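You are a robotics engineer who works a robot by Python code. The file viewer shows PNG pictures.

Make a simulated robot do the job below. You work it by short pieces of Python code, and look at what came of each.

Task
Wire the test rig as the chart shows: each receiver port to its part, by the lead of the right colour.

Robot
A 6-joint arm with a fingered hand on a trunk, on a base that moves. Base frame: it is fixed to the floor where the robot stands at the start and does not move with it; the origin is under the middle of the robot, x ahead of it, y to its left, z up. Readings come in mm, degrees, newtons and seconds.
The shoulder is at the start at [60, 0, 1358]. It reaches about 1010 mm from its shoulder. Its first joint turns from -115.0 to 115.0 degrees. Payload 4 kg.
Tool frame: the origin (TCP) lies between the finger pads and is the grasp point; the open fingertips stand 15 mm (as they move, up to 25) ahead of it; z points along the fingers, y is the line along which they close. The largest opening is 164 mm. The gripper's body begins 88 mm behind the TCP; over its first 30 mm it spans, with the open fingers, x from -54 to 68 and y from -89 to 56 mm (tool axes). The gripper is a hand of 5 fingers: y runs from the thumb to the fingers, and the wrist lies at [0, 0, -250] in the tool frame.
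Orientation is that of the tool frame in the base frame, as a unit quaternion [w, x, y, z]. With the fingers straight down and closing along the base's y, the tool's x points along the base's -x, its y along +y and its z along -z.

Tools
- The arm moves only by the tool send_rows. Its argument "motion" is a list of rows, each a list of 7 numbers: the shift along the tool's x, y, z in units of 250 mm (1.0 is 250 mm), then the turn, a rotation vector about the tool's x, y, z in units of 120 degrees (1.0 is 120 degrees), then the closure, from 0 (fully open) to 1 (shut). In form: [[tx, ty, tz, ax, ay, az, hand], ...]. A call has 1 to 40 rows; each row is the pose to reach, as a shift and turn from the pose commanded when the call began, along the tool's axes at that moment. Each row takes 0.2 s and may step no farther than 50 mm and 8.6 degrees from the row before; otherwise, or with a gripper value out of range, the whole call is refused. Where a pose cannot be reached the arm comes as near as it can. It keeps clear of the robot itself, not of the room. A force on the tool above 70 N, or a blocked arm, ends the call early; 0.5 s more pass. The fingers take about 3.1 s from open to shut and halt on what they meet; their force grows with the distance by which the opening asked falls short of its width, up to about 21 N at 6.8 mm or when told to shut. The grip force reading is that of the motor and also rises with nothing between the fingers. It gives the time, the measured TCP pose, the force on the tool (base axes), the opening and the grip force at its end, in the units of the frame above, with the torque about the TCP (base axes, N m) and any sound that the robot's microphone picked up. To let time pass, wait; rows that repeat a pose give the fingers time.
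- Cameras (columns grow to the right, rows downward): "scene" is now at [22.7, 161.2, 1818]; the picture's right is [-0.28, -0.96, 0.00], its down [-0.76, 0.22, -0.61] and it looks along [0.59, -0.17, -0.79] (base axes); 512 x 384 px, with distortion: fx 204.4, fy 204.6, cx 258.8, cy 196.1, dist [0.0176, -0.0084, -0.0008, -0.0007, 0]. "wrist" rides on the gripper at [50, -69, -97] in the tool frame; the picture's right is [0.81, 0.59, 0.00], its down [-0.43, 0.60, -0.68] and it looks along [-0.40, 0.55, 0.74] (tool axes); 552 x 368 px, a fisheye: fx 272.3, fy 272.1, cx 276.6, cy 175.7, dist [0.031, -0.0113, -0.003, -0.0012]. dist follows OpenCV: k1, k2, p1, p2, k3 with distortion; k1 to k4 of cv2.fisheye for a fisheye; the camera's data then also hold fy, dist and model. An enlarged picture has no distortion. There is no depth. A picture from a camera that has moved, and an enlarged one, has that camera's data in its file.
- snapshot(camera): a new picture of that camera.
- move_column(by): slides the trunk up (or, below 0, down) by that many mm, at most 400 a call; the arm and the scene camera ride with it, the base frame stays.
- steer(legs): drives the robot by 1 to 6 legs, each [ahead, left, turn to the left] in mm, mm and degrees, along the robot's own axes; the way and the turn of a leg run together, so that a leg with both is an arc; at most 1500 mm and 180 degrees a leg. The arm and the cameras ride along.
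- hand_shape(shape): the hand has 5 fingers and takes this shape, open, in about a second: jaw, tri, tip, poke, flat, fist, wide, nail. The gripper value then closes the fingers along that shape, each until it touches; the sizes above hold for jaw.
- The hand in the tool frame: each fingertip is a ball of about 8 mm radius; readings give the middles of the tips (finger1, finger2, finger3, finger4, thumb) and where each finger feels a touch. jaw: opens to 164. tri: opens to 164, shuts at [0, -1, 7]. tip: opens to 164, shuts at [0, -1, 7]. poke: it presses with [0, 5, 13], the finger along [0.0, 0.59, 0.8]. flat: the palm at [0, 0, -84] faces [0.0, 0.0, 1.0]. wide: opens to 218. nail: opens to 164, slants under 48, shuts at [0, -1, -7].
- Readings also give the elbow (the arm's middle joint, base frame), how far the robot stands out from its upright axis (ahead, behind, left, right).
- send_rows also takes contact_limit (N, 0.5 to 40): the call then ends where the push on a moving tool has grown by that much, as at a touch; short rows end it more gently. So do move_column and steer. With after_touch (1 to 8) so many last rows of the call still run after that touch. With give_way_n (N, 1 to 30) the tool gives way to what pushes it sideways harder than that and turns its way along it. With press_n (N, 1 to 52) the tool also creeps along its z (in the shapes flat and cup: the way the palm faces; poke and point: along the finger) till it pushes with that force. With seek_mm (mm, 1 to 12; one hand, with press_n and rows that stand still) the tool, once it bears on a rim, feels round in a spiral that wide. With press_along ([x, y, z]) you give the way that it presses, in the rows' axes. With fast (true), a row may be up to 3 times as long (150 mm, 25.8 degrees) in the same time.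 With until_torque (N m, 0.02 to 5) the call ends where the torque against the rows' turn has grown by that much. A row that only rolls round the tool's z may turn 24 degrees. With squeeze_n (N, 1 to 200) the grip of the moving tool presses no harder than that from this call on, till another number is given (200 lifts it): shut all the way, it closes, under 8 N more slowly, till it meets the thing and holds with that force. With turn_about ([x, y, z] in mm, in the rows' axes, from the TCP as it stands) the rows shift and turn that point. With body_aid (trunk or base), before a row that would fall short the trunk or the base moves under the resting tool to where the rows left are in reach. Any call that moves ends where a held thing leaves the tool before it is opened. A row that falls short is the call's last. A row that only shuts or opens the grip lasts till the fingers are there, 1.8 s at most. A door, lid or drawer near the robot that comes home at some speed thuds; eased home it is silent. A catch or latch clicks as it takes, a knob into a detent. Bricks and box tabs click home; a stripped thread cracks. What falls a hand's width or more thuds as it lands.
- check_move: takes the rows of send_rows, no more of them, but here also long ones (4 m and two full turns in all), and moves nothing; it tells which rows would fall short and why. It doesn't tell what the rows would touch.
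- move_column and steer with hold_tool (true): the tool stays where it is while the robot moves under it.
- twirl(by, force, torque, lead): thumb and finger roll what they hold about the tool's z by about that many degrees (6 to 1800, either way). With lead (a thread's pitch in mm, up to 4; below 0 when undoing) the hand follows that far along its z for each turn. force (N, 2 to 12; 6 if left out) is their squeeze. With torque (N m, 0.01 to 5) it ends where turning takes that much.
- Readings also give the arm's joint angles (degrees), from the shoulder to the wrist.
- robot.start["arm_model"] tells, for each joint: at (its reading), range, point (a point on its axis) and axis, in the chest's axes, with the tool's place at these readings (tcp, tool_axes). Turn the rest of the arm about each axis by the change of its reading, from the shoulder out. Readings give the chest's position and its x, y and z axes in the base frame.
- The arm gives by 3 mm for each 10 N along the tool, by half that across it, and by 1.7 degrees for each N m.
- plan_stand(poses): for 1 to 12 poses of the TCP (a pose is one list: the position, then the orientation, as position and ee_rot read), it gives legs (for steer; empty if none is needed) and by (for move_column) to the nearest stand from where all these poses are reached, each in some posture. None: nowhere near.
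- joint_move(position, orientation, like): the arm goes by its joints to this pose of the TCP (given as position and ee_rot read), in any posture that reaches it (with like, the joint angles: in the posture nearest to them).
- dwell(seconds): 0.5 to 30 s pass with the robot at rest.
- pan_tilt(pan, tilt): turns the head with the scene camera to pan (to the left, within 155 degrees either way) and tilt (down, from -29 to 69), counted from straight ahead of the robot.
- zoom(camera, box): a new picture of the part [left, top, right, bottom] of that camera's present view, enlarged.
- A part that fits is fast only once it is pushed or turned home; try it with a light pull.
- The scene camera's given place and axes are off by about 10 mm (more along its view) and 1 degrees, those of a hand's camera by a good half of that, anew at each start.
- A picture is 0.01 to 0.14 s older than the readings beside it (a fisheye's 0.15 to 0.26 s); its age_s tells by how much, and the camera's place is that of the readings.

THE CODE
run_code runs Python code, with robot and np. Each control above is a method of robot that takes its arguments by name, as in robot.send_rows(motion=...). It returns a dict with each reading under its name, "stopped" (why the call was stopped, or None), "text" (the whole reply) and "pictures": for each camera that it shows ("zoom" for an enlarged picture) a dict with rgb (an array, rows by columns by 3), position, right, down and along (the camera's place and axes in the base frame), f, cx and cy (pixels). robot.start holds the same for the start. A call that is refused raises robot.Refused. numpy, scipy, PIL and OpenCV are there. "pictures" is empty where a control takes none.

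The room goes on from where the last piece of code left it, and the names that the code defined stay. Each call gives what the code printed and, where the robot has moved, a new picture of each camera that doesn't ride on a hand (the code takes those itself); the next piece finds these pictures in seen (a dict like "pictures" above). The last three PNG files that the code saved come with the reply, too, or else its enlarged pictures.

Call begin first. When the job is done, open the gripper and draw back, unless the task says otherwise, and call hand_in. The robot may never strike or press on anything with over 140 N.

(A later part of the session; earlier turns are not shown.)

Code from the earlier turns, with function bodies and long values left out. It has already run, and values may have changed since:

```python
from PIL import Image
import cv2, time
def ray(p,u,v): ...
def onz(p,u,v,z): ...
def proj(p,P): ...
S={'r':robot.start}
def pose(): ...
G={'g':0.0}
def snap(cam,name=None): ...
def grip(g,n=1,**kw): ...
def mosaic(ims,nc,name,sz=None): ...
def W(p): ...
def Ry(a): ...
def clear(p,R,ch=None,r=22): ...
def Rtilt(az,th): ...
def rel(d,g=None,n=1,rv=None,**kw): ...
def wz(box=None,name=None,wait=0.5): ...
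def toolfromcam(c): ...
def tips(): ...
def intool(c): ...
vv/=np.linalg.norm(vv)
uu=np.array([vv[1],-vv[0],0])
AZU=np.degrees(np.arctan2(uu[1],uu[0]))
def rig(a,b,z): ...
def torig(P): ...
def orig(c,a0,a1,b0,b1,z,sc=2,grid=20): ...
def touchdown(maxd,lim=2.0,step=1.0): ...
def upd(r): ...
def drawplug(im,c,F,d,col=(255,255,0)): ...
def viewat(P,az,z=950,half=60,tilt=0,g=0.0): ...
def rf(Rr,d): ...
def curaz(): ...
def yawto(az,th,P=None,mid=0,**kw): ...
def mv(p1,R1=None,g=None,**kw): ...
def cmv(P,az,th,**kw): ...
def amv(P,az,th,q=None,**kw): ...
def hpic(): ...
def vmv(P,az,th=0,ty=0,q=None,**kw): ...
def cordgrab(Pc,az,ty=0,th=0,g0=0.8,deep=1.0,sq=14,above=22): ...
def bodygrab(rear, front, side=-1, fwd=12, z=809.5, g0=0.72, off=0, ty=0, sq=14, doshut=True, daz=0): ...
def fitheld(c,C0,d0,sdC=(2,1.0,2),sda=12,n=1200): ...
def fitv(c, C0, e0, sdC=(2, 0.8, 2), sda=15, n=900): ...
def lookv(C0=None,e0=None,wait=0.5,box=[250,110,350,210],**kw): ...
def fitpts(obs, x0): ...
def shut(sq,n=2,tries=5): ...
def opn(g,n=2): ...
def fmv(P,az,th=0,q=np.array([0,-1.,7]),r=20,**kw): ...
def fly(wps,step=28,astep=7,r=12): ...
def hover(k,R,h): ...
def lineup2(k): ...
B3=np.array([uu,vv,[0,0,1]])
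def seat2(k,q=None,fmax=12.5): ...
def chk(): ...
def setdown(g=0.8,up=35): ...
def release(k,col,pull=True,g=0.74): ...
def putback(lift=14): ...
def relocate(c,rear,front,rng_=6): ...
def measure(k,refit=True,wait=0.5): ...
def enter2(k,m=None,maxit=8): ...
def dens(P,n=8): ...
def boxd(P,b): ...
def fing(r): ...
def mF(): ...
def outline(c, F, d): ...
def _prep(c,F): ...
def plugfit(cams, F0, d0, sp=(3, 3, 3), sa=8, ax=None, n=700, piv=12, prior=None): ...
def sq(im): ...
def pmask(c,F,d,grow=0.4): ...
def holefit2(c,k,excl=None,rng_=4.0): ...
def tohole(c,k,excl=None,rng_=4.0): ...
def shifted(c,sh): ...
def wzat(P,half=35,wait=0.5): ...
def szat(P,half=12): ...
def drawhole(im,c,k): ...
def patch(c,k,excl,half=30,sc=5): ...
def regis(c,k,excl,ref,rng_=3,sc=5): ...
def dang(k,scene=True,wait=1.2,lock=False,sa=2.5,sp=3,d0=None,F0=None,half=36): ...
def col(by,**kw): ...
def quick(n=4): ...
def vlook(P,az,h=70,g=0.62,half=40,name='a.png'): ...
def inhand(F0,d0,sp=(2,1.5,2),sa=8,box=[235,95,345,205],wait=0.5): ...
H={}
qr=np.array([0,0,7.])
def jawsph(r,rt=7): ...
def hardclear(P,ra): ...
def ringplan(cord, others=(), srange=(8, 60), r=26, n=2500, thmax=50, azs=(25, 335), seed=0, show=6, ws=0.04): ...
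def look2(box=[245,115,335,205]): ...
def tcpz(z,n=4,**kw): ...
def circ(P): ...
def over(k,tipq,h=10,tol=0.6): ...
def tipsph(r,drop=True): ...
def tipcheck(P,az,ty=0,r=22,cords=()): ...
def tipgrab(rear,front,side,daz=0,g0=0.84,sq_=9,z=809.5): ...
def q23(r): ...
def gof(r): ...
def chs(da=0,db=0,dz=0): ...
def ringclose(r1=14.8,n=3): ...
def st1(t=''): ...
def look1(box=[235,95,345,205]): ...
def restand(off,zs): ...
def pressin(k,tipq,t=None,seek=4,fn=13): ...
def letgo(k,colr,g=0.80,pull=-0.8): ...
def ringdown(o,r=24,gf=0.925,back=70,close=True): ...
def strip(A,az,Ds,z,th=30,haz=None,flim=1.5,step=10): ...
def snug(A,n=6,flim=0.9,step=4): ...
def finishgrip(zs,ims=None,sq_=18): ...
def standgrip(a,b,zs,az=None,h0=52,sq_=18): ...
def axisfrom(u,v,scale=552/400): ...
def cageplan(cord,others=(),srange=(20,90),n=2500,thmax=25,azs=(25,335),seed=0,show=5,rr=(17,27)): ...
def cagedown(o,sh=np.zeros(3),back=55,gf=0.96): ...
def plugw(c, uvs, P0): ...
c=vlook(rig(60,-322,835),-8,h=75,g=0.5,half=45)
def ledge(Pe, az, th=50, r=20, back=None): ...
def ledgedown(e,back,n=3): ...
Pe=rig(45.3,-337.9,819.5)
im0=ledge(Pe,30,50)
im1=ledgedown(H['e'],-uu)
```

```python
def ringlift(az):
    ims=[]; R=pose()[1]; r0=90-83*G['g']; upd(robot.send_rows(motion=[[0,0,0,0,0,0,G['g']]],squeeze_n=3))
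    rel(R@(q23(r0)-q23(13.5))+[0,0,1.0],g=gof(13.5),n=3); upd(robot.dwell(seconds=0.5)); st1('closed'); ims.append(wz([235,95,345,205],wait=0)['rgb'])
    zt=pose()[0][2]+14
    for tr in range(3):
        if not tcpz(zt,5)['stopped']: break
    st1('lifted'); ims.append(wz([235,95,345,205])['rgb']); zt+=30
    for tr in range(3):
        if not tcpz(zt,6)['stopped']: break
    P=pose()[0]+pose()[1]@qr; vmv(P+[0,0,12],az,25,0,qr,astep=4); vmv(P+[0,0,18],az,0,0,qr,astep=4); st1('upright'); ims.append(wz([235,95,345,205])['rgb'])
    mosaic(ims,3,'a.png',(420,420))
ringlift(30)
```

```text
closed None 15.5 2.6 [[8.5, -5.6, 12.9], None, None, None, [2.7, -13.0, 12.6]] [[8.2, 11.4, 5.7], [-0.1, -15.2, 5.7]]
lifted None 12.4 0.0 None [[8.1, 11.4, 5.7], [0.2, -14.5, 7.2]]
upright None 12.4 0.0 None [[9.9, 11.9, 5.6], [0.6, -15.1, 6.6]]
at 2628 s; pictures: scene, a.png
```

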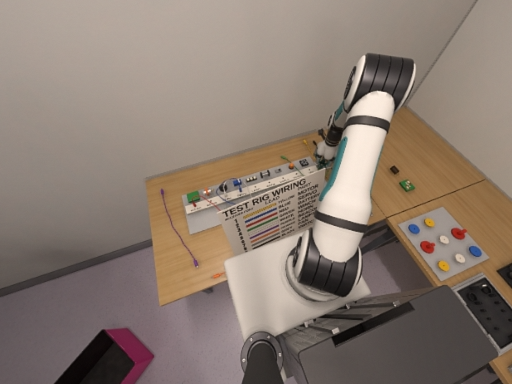

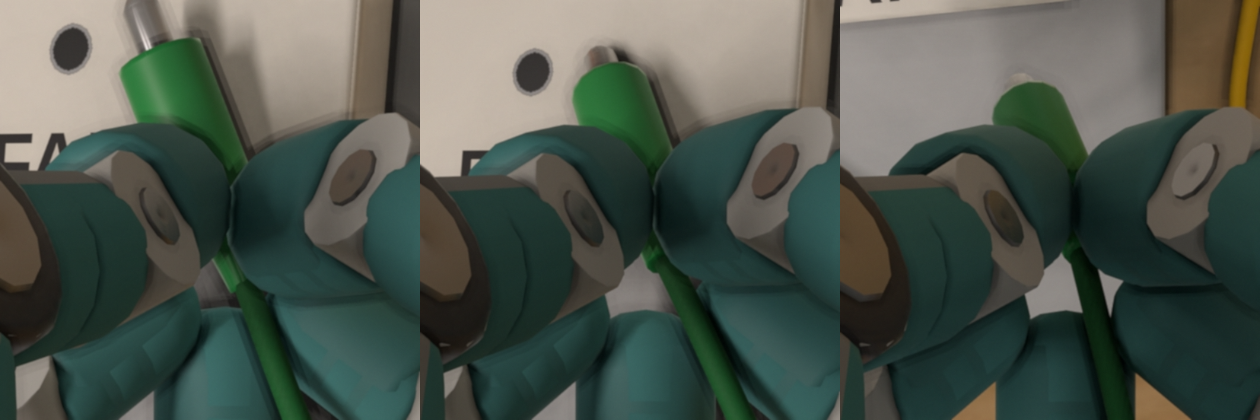

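```python
c=wz([235,95,345,205]); ct=intool(c); s_=552/420
def hangfit(ct,nk,fr,zn=(4,14)):
    best=None; o,r1=ray(ct,*nk); o,r2=ray(ct,*fr)
    for z in np.arange(zn[0],zn[1]+0.1,2):
        N=o+r1*(z-o[2])/r1[2]; b_=(o-N)@r2; t=-b_+np.sqrt(max(0,b_*b_-((o-N)@(o-N)-33**2))); F=o+r2*t; d=(F-N)/33; print(N.round(1),(F+9*d).round(1),d.round(2))
hangfit(ct,(233*s_,250*s_),(190*s_,113*s_))
F,d,inl=plugfit([ct],np.array([0,-10,40.]),np.array([0,-0.3,0.95]),sp=(3,3,3),sa=8); print(F-33*d,F+9*d,d,inl)
Image.fromarray(drawplug(c['rgb'].copy(),ct,F,d)).save('a.png')
```

```text
[ 5.  -6.5  4. ] [  0.4 -11.2  45.5] [-0.11 -0.11  0.99]
[ 4.2 -5.1  6. ] [ -0.2 -10.3  47.4] [-0.1  -0.12  0.99]
[ 3.4 -3.7  8. ] [-0.8 -9.4 49.4] [-0.1  -0.14  0.99]
[ 2.6 -2.3 10. ] [-1.4 -8.6 51.3] [-0.1  -0.15  0.98]
[ 1.8 -0.9 12. ] [-2.  -7.7 53.3] [-0.09 -0.16  0.98]
[ 0.9  0.5 14. ] [-2.6 -6.9 55.2] [-0.09 -0.17  0.98]
[ 1.18 -2.19  5.86] [  1.13 -11.7   46.77] [-0.   -0.23  0.97] 14
at 2629 s; pictures: scene, a.png
```

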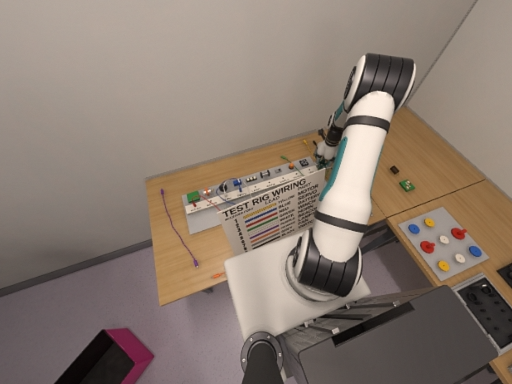

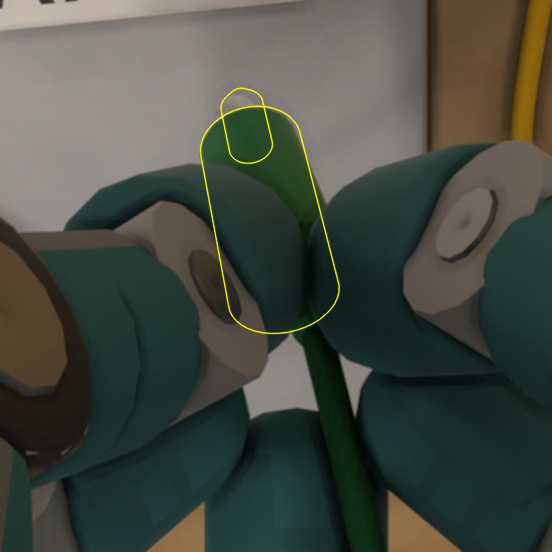

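```python
def standgrip(a,b,zs,az=None,tip=(0,3,45),sq_=18):
    ims=[]; az=curaz() if az is None else az; tip=np.array(tip,float); R=Rtilt(AZU+az,0); off=R@np.r_[tip[:2],0]
    vmv(rig(a,b,max(pose()[0][2]-7,zs+tip[2]+8))-off,az,0,0,qr,step=12,astep=5); tcpz(zs+tip[2]+5,5); upd(robot.dwell(seconds=1.0))
    tcpz(zs+tip[2]-2,5); ims.append(wz([245,115,335,205])['rgb'])
    rel(off*0.8+[0,0,-max(0.5,min(4,tip[2]-2-44))],n=5)
    if G['g']>0.912: opn(0.90)
    ims.append(wz([245,115,335,205])['rgb']); finishgrip(zs,ims,sq_)
standgrip(84,-328,826,az=30,tip=(-1.5,-8,51.5))
```

```text
False 32.8 [-0.25 -0.24 -0.03] None
shut gap 0.2 ff 16.5 f2 [ 8.   9.4 12.2] f3 [-6.9  8.7 12.1]
None [ 1.04 -0.85  0.  ]
held None 0.2 18.2 None [[8.1, 9.1, 11.8], [0.6, -6.5, 10.1]]
Traceback (most recent call last):
  File "code376", line 9, in <module>
    standgrip(84,-328,826,az=30,tip=(-1.5,-8,51.5))
    ~~~~~~~~~^^^^^^^^^^^^^^^^^^^^^^^^^^^^^^^^^^^^^^
  File "code376", line 8, in standgrip
    ims.append(wz([245,115,335,205])['rgb']); finishgrip(zs,ims,sq_)
                                              ~~~~~~~~~~^^^^^^^^^^^^
  File "code356", line 14, in finishgrip
    assert S['r'].get('touch') and sum(t is not None for t in S['r']['touch'])>=4
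           ^^^^^^^^^^^^^^^^^^^^^^^^^^^^^^^^^^^^^^^^^^^^^^^^^^^^^^^^^^^^^^^^^^^^^^
AssertionError
at 2643 s; pictures: scene, a.png
```

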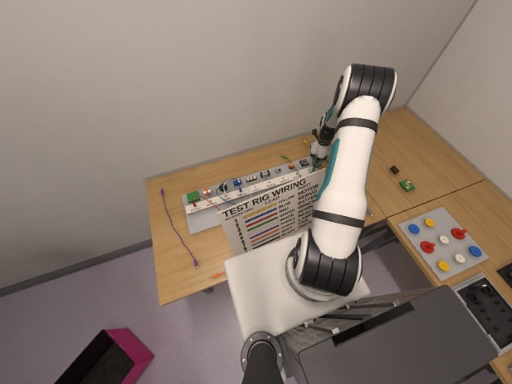

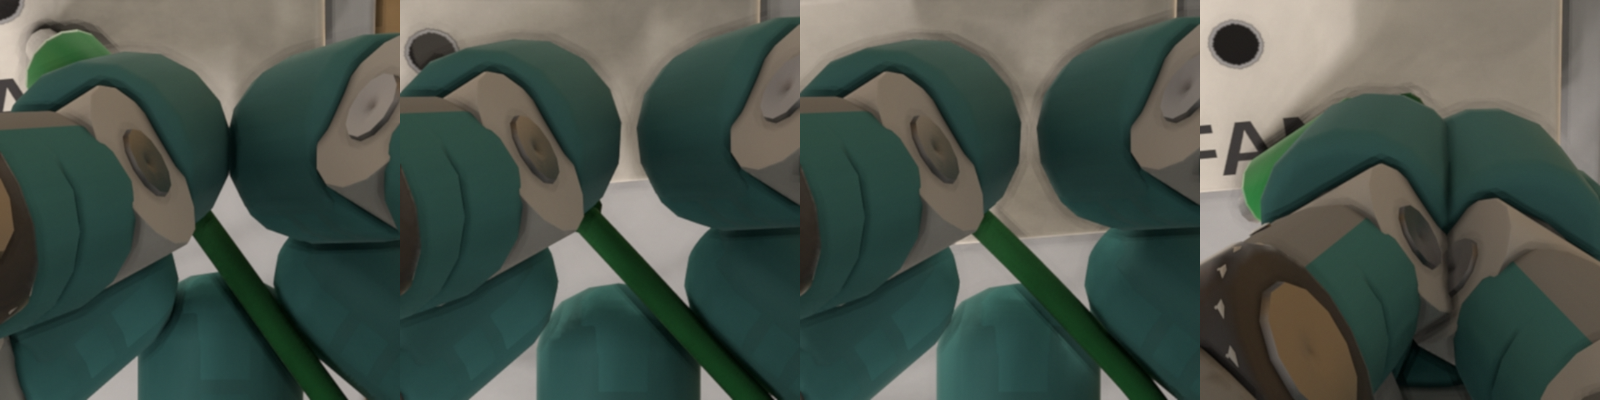

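```python
opn(0.95,3); st1(); c0=wz([200,70,380,250]); rel([0,0,25],n=5); st1(); c1=wz([200,70,380,250],wait=1.5); cs=szat(pose()[0]+[0,0,-25],16)
mosaic([c0['rgb'],c1['rgb']],2,'a.png')
```

```text
None 8.2 0.2 None [[6.3, 9.8, 7.1], [0.0, -12.2, 6.7]]
 None 7.9 0.1 None [[6.3, 9.8, 7.1], [0.0, -12.2, 6.7]]
at 2650 s; pictures: scene, b.png, a.png
```

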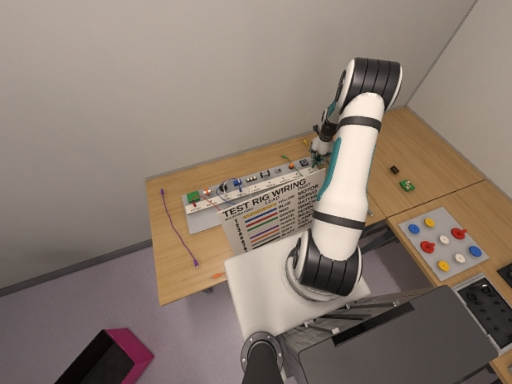

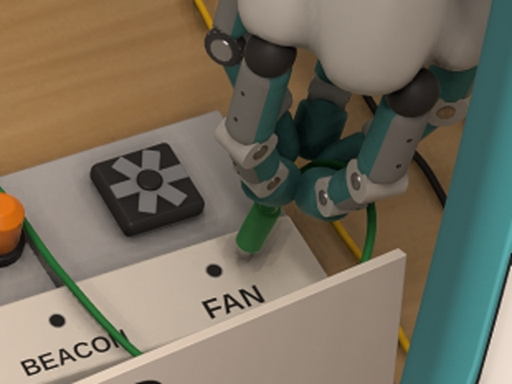

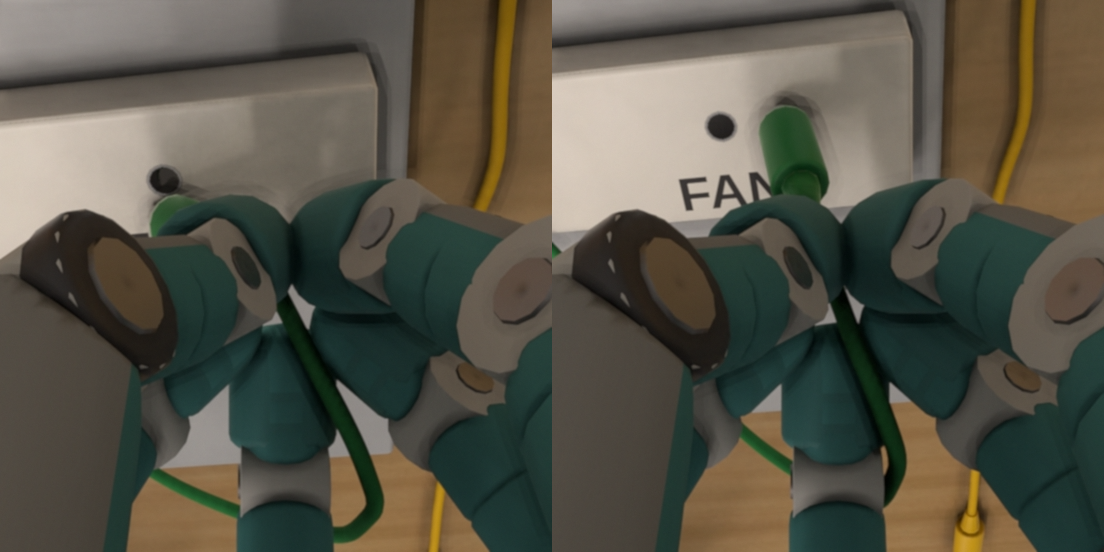

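```python
F,d=fitpts([(c1,249,183,-24),(c1,237,122,0),(cs,262,212,-24),(cs,250,242,0)],np.r_[rig(88,-322,836),0.5,1.3]); F,d,inl=plugfit([c1,cs],F,d,sp=(2,2,2),sa=5); T=F+9*d; print(torig(T),B3@d,inl,torig(pose()[0]+pose()[1]@qr))
rel([0,0,max(0,830-T[2])+3],n=3); P=pose()[0]+pose()[1]@qr
vmv(P+[0,0,3],12,25,0,qr,astep=4); upd(robot.dwell(seconds=1.5)); c=wz([200,70,380,250]); cs=szat(pose()[0]+[0,0,-25],16); mosaic([c['rgb'],sq(cs['rgb'])],2,'a.png'); print(torig(pose()[0]+pose()[1]@qr))
```

```text
front [  88.82 -321.17  833.67] centre [  87.94 -322.3   845.58] tip [  89.48 -320.33  824.73] neck [  86.41 -324.26  866.43] az 52.02923069393925 pitch 83.18504382461074 res 0.32
[  88.05 -318.72  827.33] [-0.    0.14 -0.99] 50 [  82.5 -329.9  891. ]
[  82.6  -330.25  898.74]
at 2655 s; pictures: scene, b.png, a.png
```

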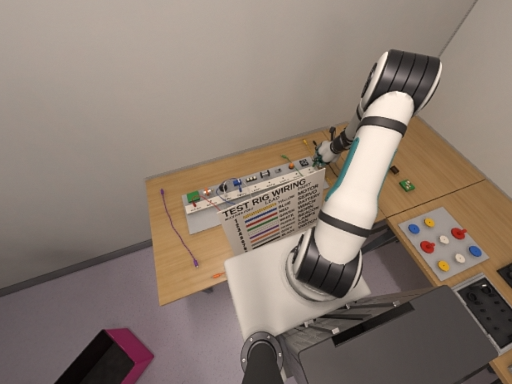

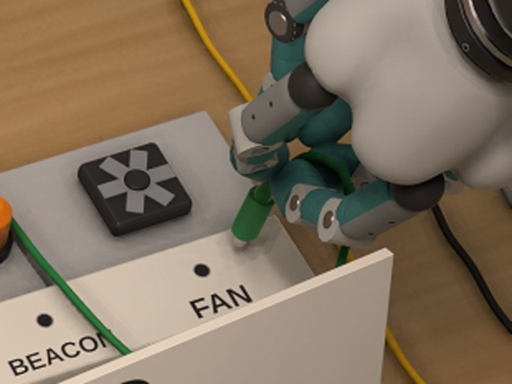

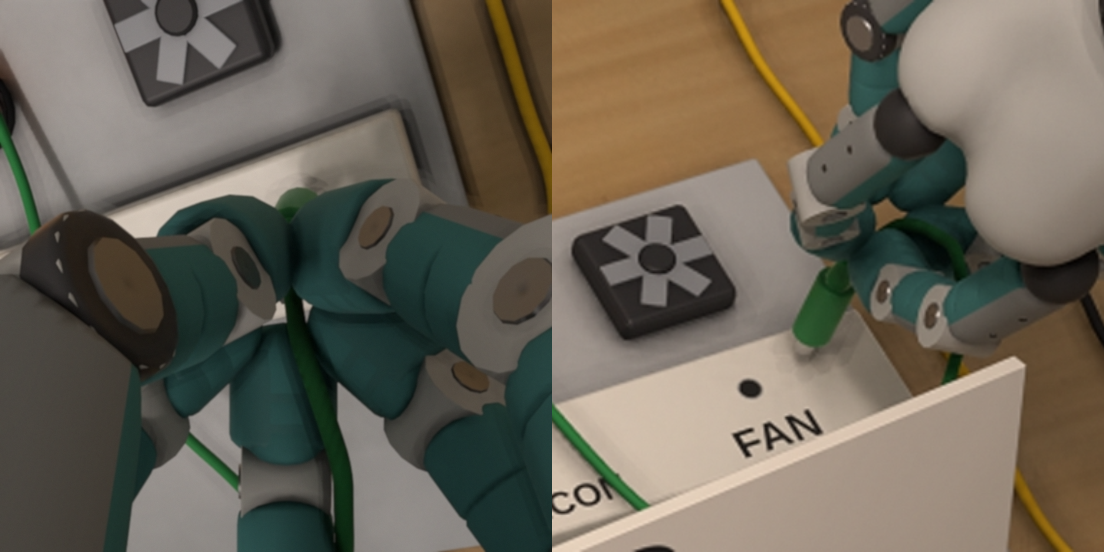

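```python
ims=[]
for P,th in (((81,-329,889),30),((66,-331,879),38),((47,-334,860),45),((33,-336,840),50),((29,-337,830),50)):
    vmv(rig(*P),12,th,0,qr,step=5,astep=4); ims.append(wz([210,50,380,220])['rgb'])
st1(); print(torig(tips()).round(0)); mosaic(ims[1:],4,'a.png',(410,410))
```

```text
None 8.5 0.2 None [[7.5, 9.8, 6.3], [0.0, -12.2, 6.7]]
[[  36. -349.  834.]
 [  25. -346.  824.]
 [  23. -332.  824.]
 [  30. -325.  834.]
 [  38. -336.  841.]]
at 2665 s; pictures: scene, a.png
```

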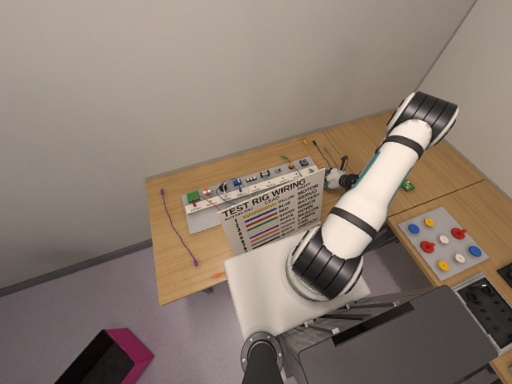

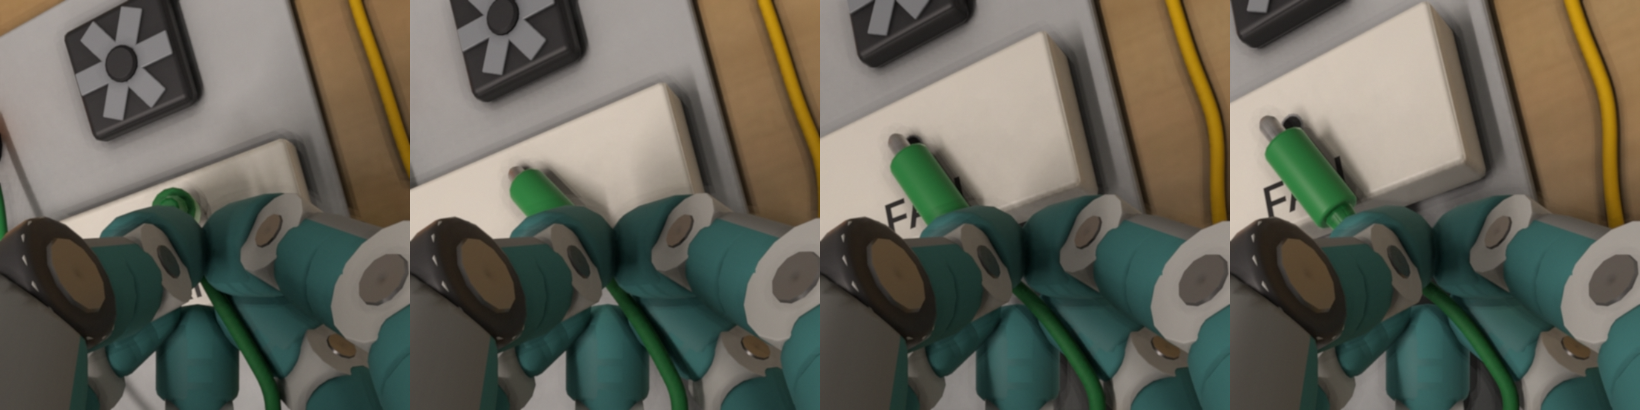

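```python
c=wz([210,50,380,220]); s_=552/410
P1=onz(c,(1285-1230)*s_,143*s_,832); P2=onz(c,(1337-1230)*s_,212*s_,832); d0=(P1-P2)/np.linalg.norm(P1-P2)
Fe,de,inl=plugfit([c],P1,d0,sp=(2,2,0.5),sa=4); NK=Fe-33*de; print(torig(Fe),torig(NK),B3@de,inl)
p,R=toolfromcam(c); r0=90-83*G['g']; M=p+R@q23(r0); print('mid',torig(M))
rel(R@(q23(r0)-q23(14.5))+[0,0,-2.5],g=gof(14.5),n=3); ims=[drawplug(c['rgb'].copy(),c,Fe,de)]
tg=NK.copy(); tg[2]=823.5; tg=tg-uu*max(0,torig(tg)[0]-49.5); e=tg-(M+[0,0,-2.5]); print(B3@e)
for i in range(2):
    r=rel(e/2,n=6,contact_limit=2.5); print(r['stopped'],mF(),S['r'].get('touch')); ims.append(wz([225,80,365,220],wait=0)['rgb'])
    if r['stopped']: break
mosaic(ims,3,'a.png',(460,460))
```

```text
[  76.65 -306.22  834.82] [  46.94 -319.98  830.62] [0.9  0.42 0.13] 26
mid [  23.18 -336.94  825.13]
[23.76 16.97  0.87]
None [0.21 0.42 0.17] None
None [ 0.05 -0.08  0.31] None
at 2671 s; pictures: scene, a.png
```

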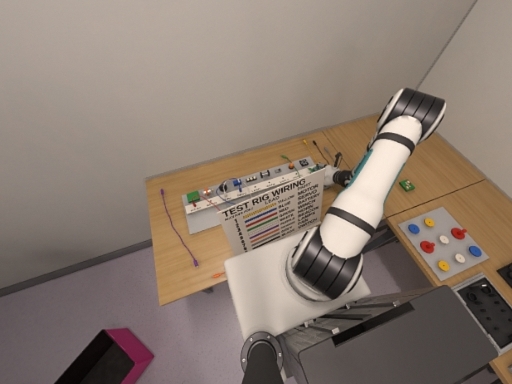

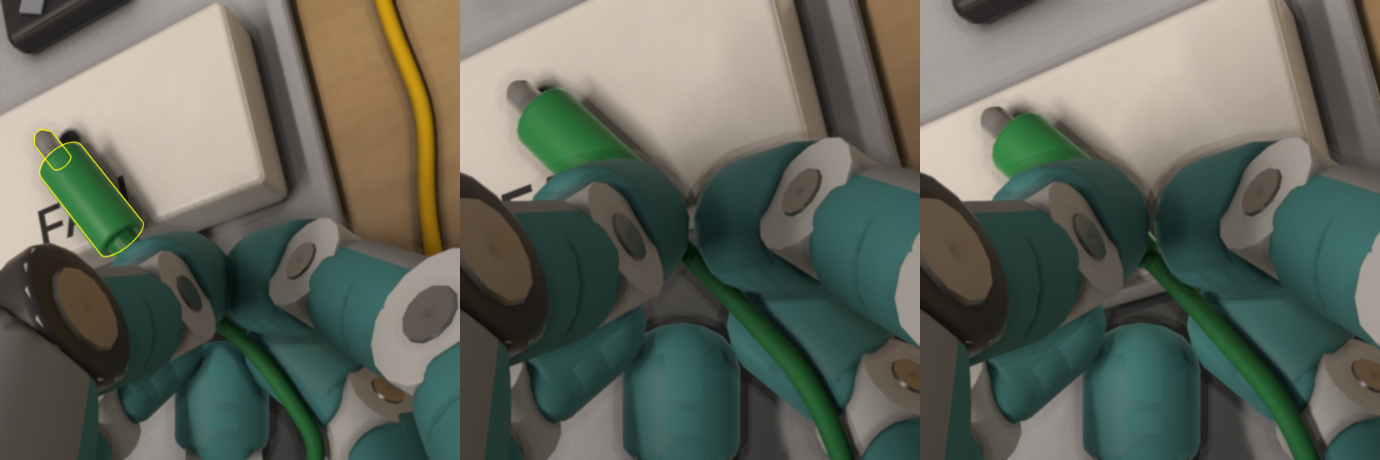

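```python
R=pose()[1]; rel(R@(q23(14.5)-q23(11.5))+[0,0,3],g=gof(11.5),n=3); ims=[]
for i in range(2):
    rel(-uu*9+vv*1.5,n=5); c=wz([210,50,380,220]); ims.append(c['rgb'])
st1(); print(torig(tips()).round(0)); mosaic(ims,2,'a.png')
```

```text
None 8.4 0.0 None [[6.4, 10.0, 5.9], [0.2, -12.5, 7.6]]
[[  40. -328.  835.]
 [  30. -325.  824.]
 [  27. -310.  824.]
 [  36. -305.  834.]
 [  44. -316.  840.]]
at 2676 s; pictures: scene, a.png
```

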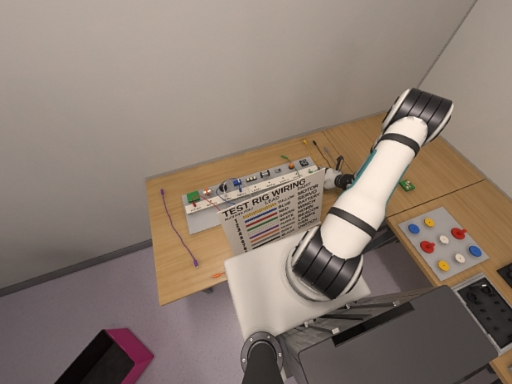

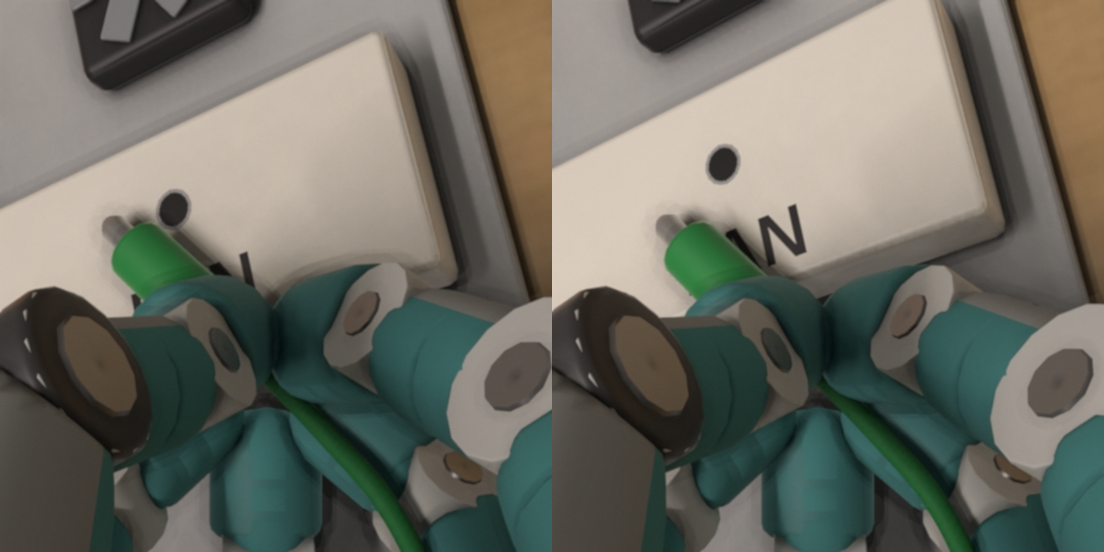

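```python
u=uu*np.cos(np.radians(28))+vv*np.sin(np.radians(28)); P=pose()[0]+pose()[1]@q23(11.5)
mv(P+u*6.5-Rtilt(AZU+24,52)@q23(11.5),Rtilt(AZU+24,52),astep=3); R=pose()[1]
rel(R@(q23(11.5)-q23(20))+[0,0,-3],g=gof(20),n=4); c=wz([225,80,365,220]); p,R=toolfromcam(c); print(torig(p+R@q23(20)),torig(tips()).round(0))
Fe,de,inl=plugfit([c],rig(78,-298,832),u,sp=(4,4,0.6),sa=8,n=1200); NK=Fe-33*de; print(torig(Fe),torig(NK),B3@de,inl)
Image.fromarray(drawplug(c['rgb'].copy(),c,Fe,de)).save('a.png')
```

```text
[  35.96 -315.84  821.89] [[  55. -328.  840.]
 [  39. -326.  820.]
 [  30. -304.  821.]
 [  38. -292.  840.]
 [  55. -306.  851.]]
[  69.51 -297.49  829.  ] [  45.27 -318.78  835.92] [ 0.73  0.65 -0.21] 8
at 2680 s; pictures: scene, a.png
```

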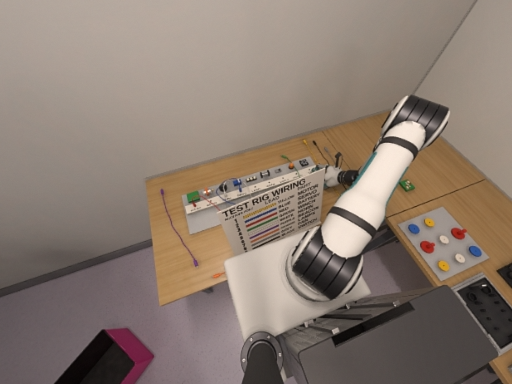

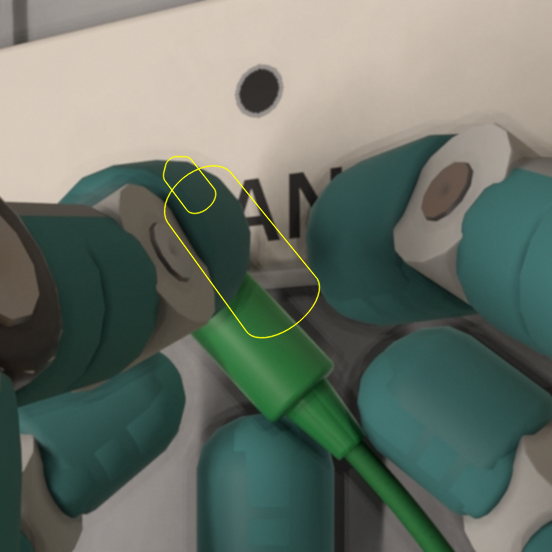

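```python
rel([0,0,50],n=5); P=pose()[0]; vmv(rig(35,-315,905),24,25,0,qr,astep=5); c=vlook(rig(35,-315,830),24,h=70,g=0.5,half=45)
cB=viewat(rig(40,-310,815),100,z=930,half=55); mosaic([c['rgb'],cB['rgb']],2,'a.png')
```

```text
at 2689 s; pictures: scene, a.png
```

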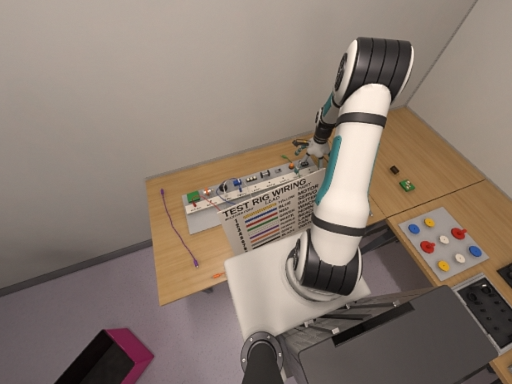

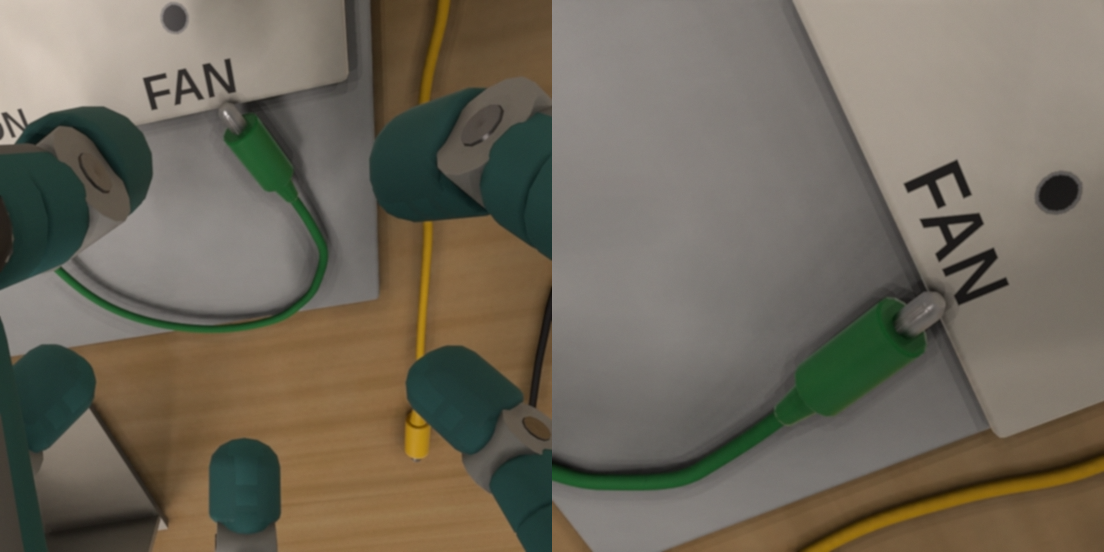

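```python
obs=[(c,294,200,-33),(c,280,181,-24),(c,243,131,0),(c,227,106,9),(cB,228,415,-33),(cB,262,391,-24),(cB,351,327,0),(cB,390,298,9)]
F,d=fitpts(obs,np.r_[rig(52,-320,823),np.radians(AZU+25),-0.5]); F,d,inl=plugfit([c,cB],F,d,sp=(1.5,1.5,1.5),sa=4); dr=B3@d; azp=np.degrees(np.arctan2(dr[1],dr[0])); C=F-12*d; print(torig(C),azp,np.degrees(np.arcsin(dr[2])),inl)
GRn=np.array([[-5,-290,808],[20,-262,815],[58,-250,828],[102,-238,830],[150,-212,815]])
for side in (1,-1):
    az=azp-90*side; ty=-8*side; print(side,round(az),tipcheck(torig(C),az,ty,r=17,cords=[GRn]),clear(C+[0,0,7],Rtilt(AZU+az,0)@Ry(ty)))
    for azq in (0,10): print('  place',azq,tipcheck([71,-328,832],azq-90*side,0,r=17,cords=[GRn]),clear(rig(71,-328,840),Rtilt(AZU+azq-90*side,0))['m'])
```

```text
front [  52.33 -317.9   825.99] centre [  41.38 -322.34  823.85] tip [  60.53 -314.57  827.6 ] neck [  22.23 -330.1   820.11] az 22.065256245014837 pitch -10.271215750966459 res 0.87
[  42.52 -321.64  824.08] 23.22042968950382 11.458004536077965 43
1 -67 {'outer': np.float64(3.7), 'cord': [31.6], 'tips': [[-46.0, -397.0, 824.0], [154.0, -311.0, 854.0]]} {'q': array([  39.,   55.,   98.,   17.,   25., -169.]), 'm': 3.2, 'chart': 81.0, 'wall': 255.0, 'table': 13.2}
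  place 0 {'outer': np.float64(23.6), 'cord': [48.8], 'tips': [[-39.0, -362.0, 847.0], [181.0, -362.0, 847.0]]} 46.4
  place 10 {'outer': np.float64(14.0), 'cord': [51.0], 'tips': [[-31.0, -381.0, 847.0], [185.0, -342.0, 847.0]]} 36.4
-1 113 {'outer': np.float64(3.7), 'cord': [16.7], 'tips': [[127.0, -248.0, 854.0], [-73.0, -334.0, 824.0]]} {'q': array([39., 55., 98., 17., 25., 11.]), 'm': 49.4, 'chart': 81.0, 'wall': 262.0, 'table': 13.2}
  place 0 {'outer': np.float64(8.0), 'cord': [25.1], 'tips': [[181.0, -294.0, 847.0], [-39.0, -294.0, 847.0]]} 47.5
  place 10 {'outer': np.float64(8.0), 'cord': [34.2], 'tips': [[173.0, -275.0, 847.0], [-43.0, -314.0, 847.0]]} 47.5
at 2689 s; pictures: none, as the robot has not moved
```

```python
Pe=F-28*d; print(torig(Pe)); Pe[2]=812.0
opn(0.6); yawto(23,0,Pe+[0,0,120]); im0=ledge(Pe,23,52,r=21); im1=ledgedown(H['e'],-uu,n=1); print(torig(tips()).round(0)); mosaic([im0,im1],2,'a.png')
```

```text
[  28.11 -327.82  820.9 ]
{'q': array([ 58.,  65., 100.,  86.,  51.,  19.]), 'm': 29.6, 'chart': 105.0, 'wall': 297.0, 'table': 3.8}
rest [ -1.17  -2.41 -22.28]
True 3.2 [0.22 0.57 1.52] [None, [23.3, 37.7, -2.9], None, None, None]
[[  45. -342.  836.]
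 [  30. -342.  816.]
 [  19. -318.  816.]
 [  30. -304.  835.]
 [  46. -321.  849.]]
at 2708 s; pictures: scene, a.png
```

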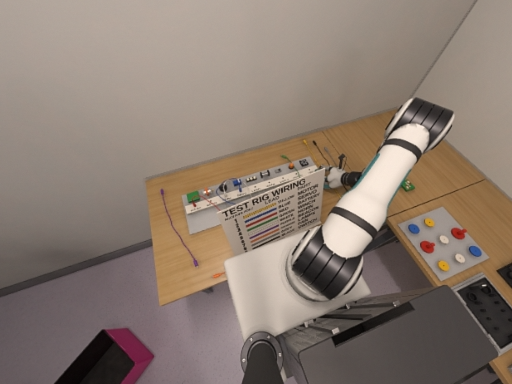

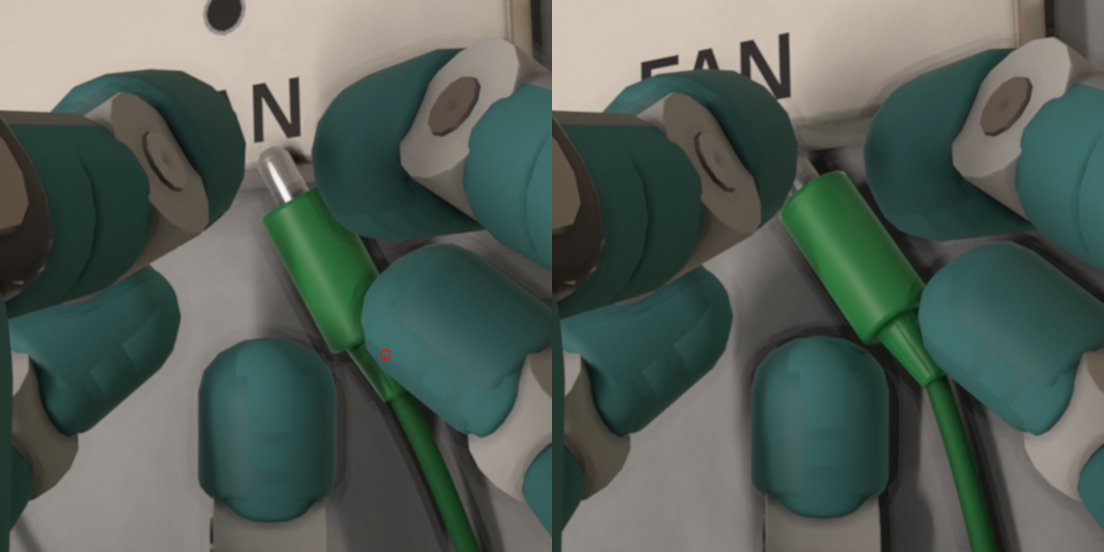

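```python
rel([0,0,50],n=5); vmv(rig(35,-315,905),23,25,0,qr,astep=5); vmv(rig(35,-320,940),40,0,0,qr); yawto(278,0,rig(40,-325,960))
upd(robot.hand_shape(shape='tip')); G['g']=0.0
c=vlook(rig(40,-322,811.5),278,h=70,g=0.6,half=40); Image.fromarray(np.hstack([c['rgb'],orig(c,-10,80,-365,-275,811.5,552/90,10)[:552,:552]])).save('a.png')
```

```text
at 2728 s; pictures: scene, a.png
```

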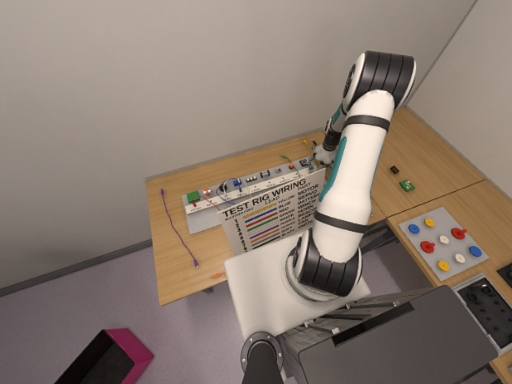

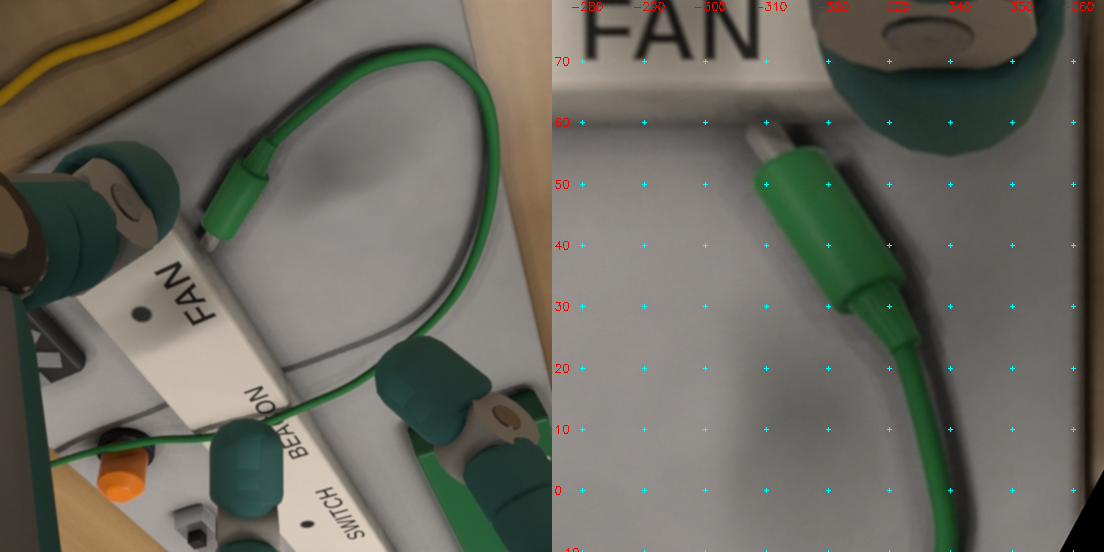

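```python
tipgrab((32,-327),(52,-313.5),1,daz=-27,g0=0.83,sq_=8,z=812)
```

```text
hand az -82.98065001017355 {'q': array([  36.,   58.,   94.,    0.,   28., -133.]), 'm': 38.6, 'chart': 83.0, 'wall': 242.0, 'table': 4.0} outer [ -65. -369.  829.] [ 157. -341.  829.]
fit (array([  31.69, -326.44]), array([  51.59, -313.02])) 21 err [ 0.57 -0.47  0.  ]
Traceback (most recent call last):
  File "code387", line 2, in <module>
    tipgrab((32,-327),(52,-313.5),1,daz=-27,g0=0.83,sq_=8,z=812)
    ~~~~~~~^^^^^^^^^^^^^^^^^^^^^^^^^^^^^^^^^^^^^^^^^^^^^^^^^^^^^
  File "code328", line 3, in tipgrab
    bodygrab(rear,front,side=side,fwd=12,daz=daz,g0=g0,doshut=False,z=z); im0=np.array(Image.open('a.png'))[:,552:]
    ~~~~~~~~^^^^^^^^^^^^^^^^^^^^^^^^^^^^^^^^^^^^^^^^^^^^^^^^^^^^^^^^^^^^
  File "code204", line 9, in bodygrab
    if sc<22 or np.linalg.norm(e)>8: Image.fromarray(im0).save('a.png'); raise RuntimeError('check the picture')
                                                                         ^^^^^^^^^^^^^^^^^^^^^^^^^^^^^^^^^^^^^^^
RuntimeError: check the picture
at 2732 s; pictures: scene, a.png
```

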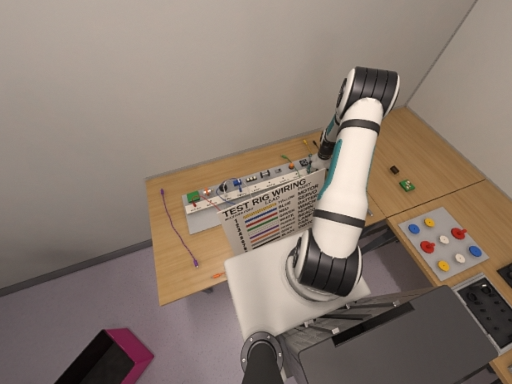

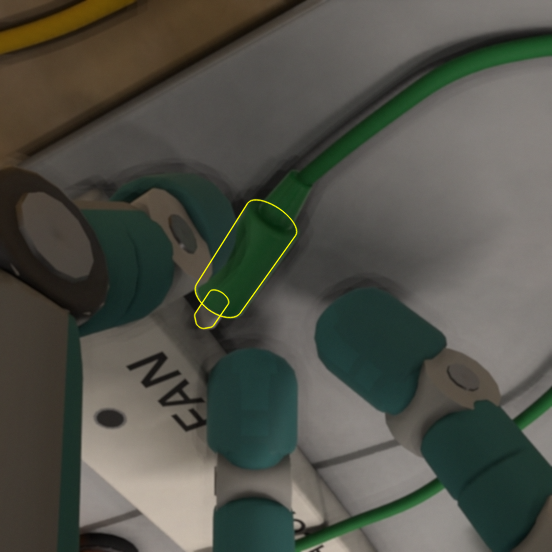

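```python
def tipfinish(side,z,sq_=8,e=np.zeros(3)):
    rel(e+[0,0,-8],n=2); s=touchdown(14,2.0); tz=tips()[[1,2,4],2]; print(bool(s),tips()[:,2].round(0),S['r'].get('touch')); im0=wz([220,80,380,240],wait=0)['rgb']
    if tz.mean()>z+1.8:
        touchdown(4,2.0); tz=tips()[[1,2,4],2]; print('again',tz,S['r'].get('touch'))
        if tz.mean()>z+1.8: Image.fromarray(im0).save('a.png'); raise RuntimeError('tips too high')
    rel([0,0,0.6]); shut(sq_); c1=wz([235,95,345,205]); r=rel([0,0,25],n=5); im=inhand([-12*side,-1,9],[-side,0,0]); print(r['stopped'],S['r'].get('touch'))
    mosaic([im0,c1['rgb'],im],3,'a.png',(460,460)); assert S['r']['finger_gap']>4.5 and not r['stopped']
tipfinish(1,812,e=-uu*0.5)
```

```text
True [837. 821. 821. 837. 820.] [None, None, [-24.3, 22.7, 2.4], None, None]
again [821.86 821.18 820.71] [None, None, [-23.6, 23.0, 3.5], None, None]
Traceback (most recent call last):
  File "code388", line 9, in <module>
    tipfinish(1,812,e=-uu*0.5)
    ~~~~~~~~~^^^^^^^^^^^^^^^^^
  File "code388", line 6, in tipfinish
    if tz.mean()>z+1.8: Image.fromarray(im0).save('a.png'); raise RuntimeError('tips too high')
                                                            ^^^^^^^^^^^^^^^^^^^^^^^^^^^^^^^^^^^
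RuntimeError: tips too high
at 2736 s; pictures: scene, a.png
```

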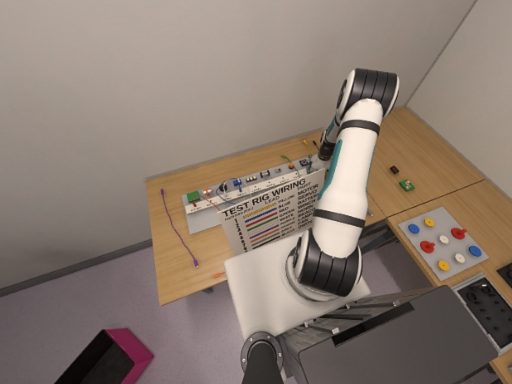

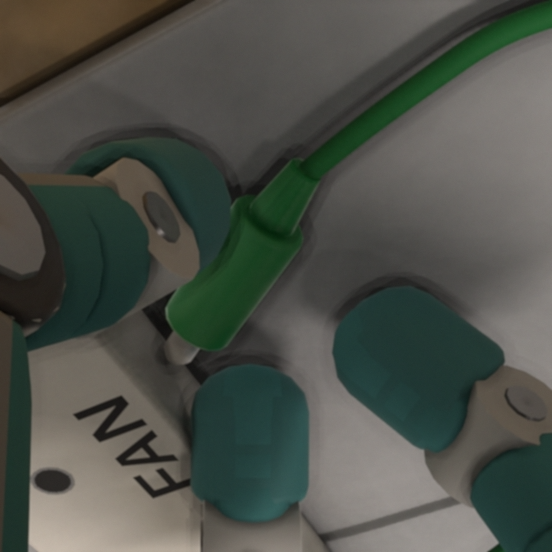

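```python
u=uu*np.cos(np.radians(34))+vv*np.sin(np.radians(34)); rel([0,0,2]); rel(-u*9.5-uu*1.5,n=3); grip(0.855,2)
s=touchdown(14,2.0); tz=tips()[[1,2,4],2]; print(bool(s),tips()[:,2].round(0),S['r'].get('touch')); im0=wz([220,80,380,240],wait=0)['rgb']
if tz.mean()<814:
    rel([0,0,0.6]); shut(8); c1=wz([235,95,345,205]); r=rel([0,0,6]-uu*12,n=5); im=inhand([-18,-1,9],[-1,0,0],sp=(3,2,2),sa=10); print(r['stopped'],S['r'].get('touch'))
    mosaic([im0,c1['rgb'],im],3,'a.png',(460,460))
else: Image.fromarray(im0).save('a.png')
```

```text
True [833. 816. 816. 832. 816.] None
at 2742 s; pictures: scene, a.png
```

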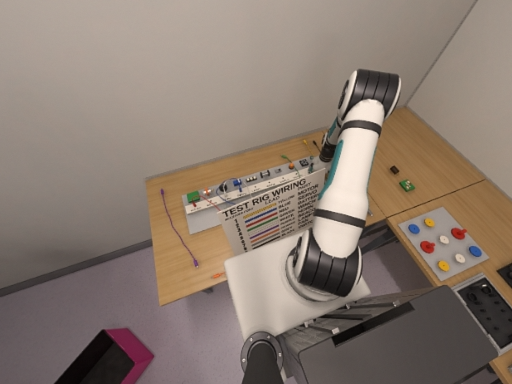

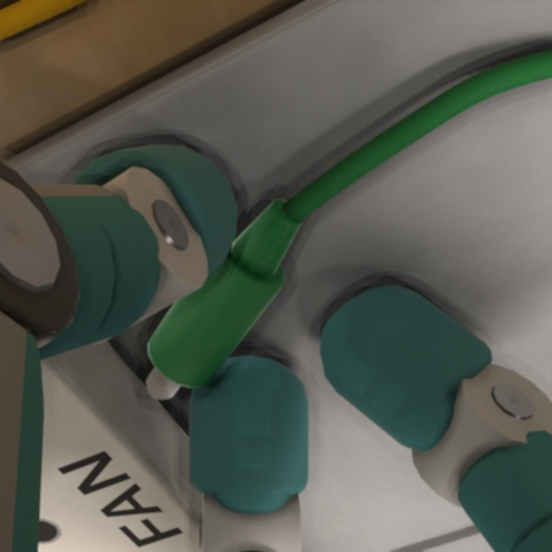

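```python
import inspect
c=wz([200,60,400,260]); print(torig(tips()).round(1), S['r'].get('touch'), mF(), curaz())
c2=W(snap('wrist'))
mosaic([c['rgb'],cv2.resize(c2['rgb'],(828,552))[:, 138:690]],2,'a.png')
```

```text
[[ -75.3 -374.7  833.3]
 [  18.2 -311.1  816. ]
 [  41.  -307.5  815.7]
 [ 146.7 -347.8  831.9]
 [  34.9 -345.4  816. ]] None [-0.41 -0.31 -0.05] 276.8761407818823
at 2742 s; pictures: scene, a.png
```

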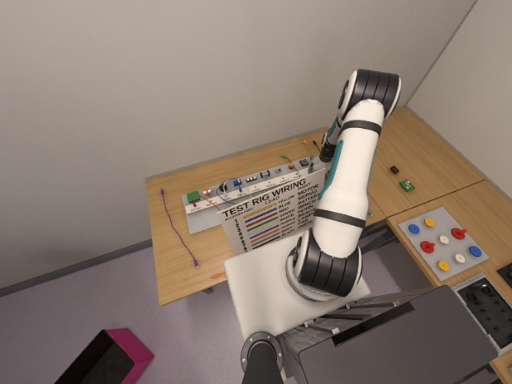

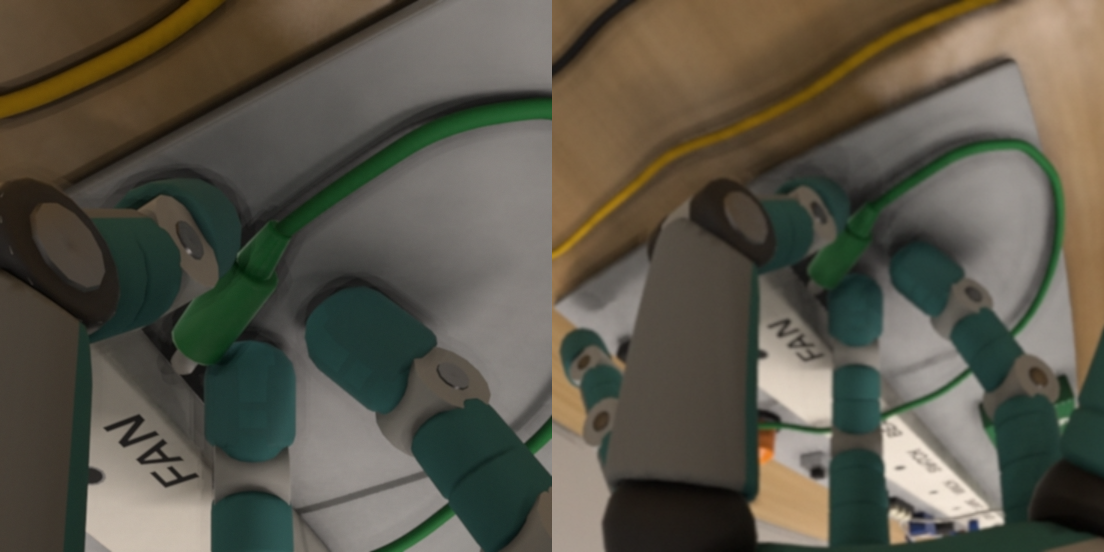

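```python
s=touchdown(4,2.0); print(s,torig(tips())[[1,2,4]].round(1),S['r'].get('touch'),mF())
im0=wz([220,80,380,240],wait=0)['rgb']
rel([0,0,0.5]); shut(8); c1=wz([220,80,380,240]); st1()
mosaic([im0,c1['rgb']],2,'a.png')
```

```text
stopped in row 2: the force on the tool changed by as much as was asked; the commanded pose now lies on the row's line, as far along as the tool got [[  18.1 -311.2  816. ]
 [  41.  -307.6  815.7]
 [  34.9 -345.5  816. ]] None [0.12 0.37 0.62]
shut gap 3.0 ff 6.6 f2 [ 7.9 11.   7.8] f3 [-7.5 11.   7.8]
[None, [5.8, 4.8, 9.6], [-7.4, 5.8, 10.0], None, [0.3, -6.6, 9.6]] [ 0.69 -0.57  1.7 ]
 None 7.7 8.0 [None, [5.9, 5.8, 7.8], [-5.9, 5.5, 8.1], None, [0.3, -7.2, 7.8]] [[6.8, 10.2, 6.3], [0.1, -11.1, 7.2]]
at 2746 s; pictures: scene, a.png
```

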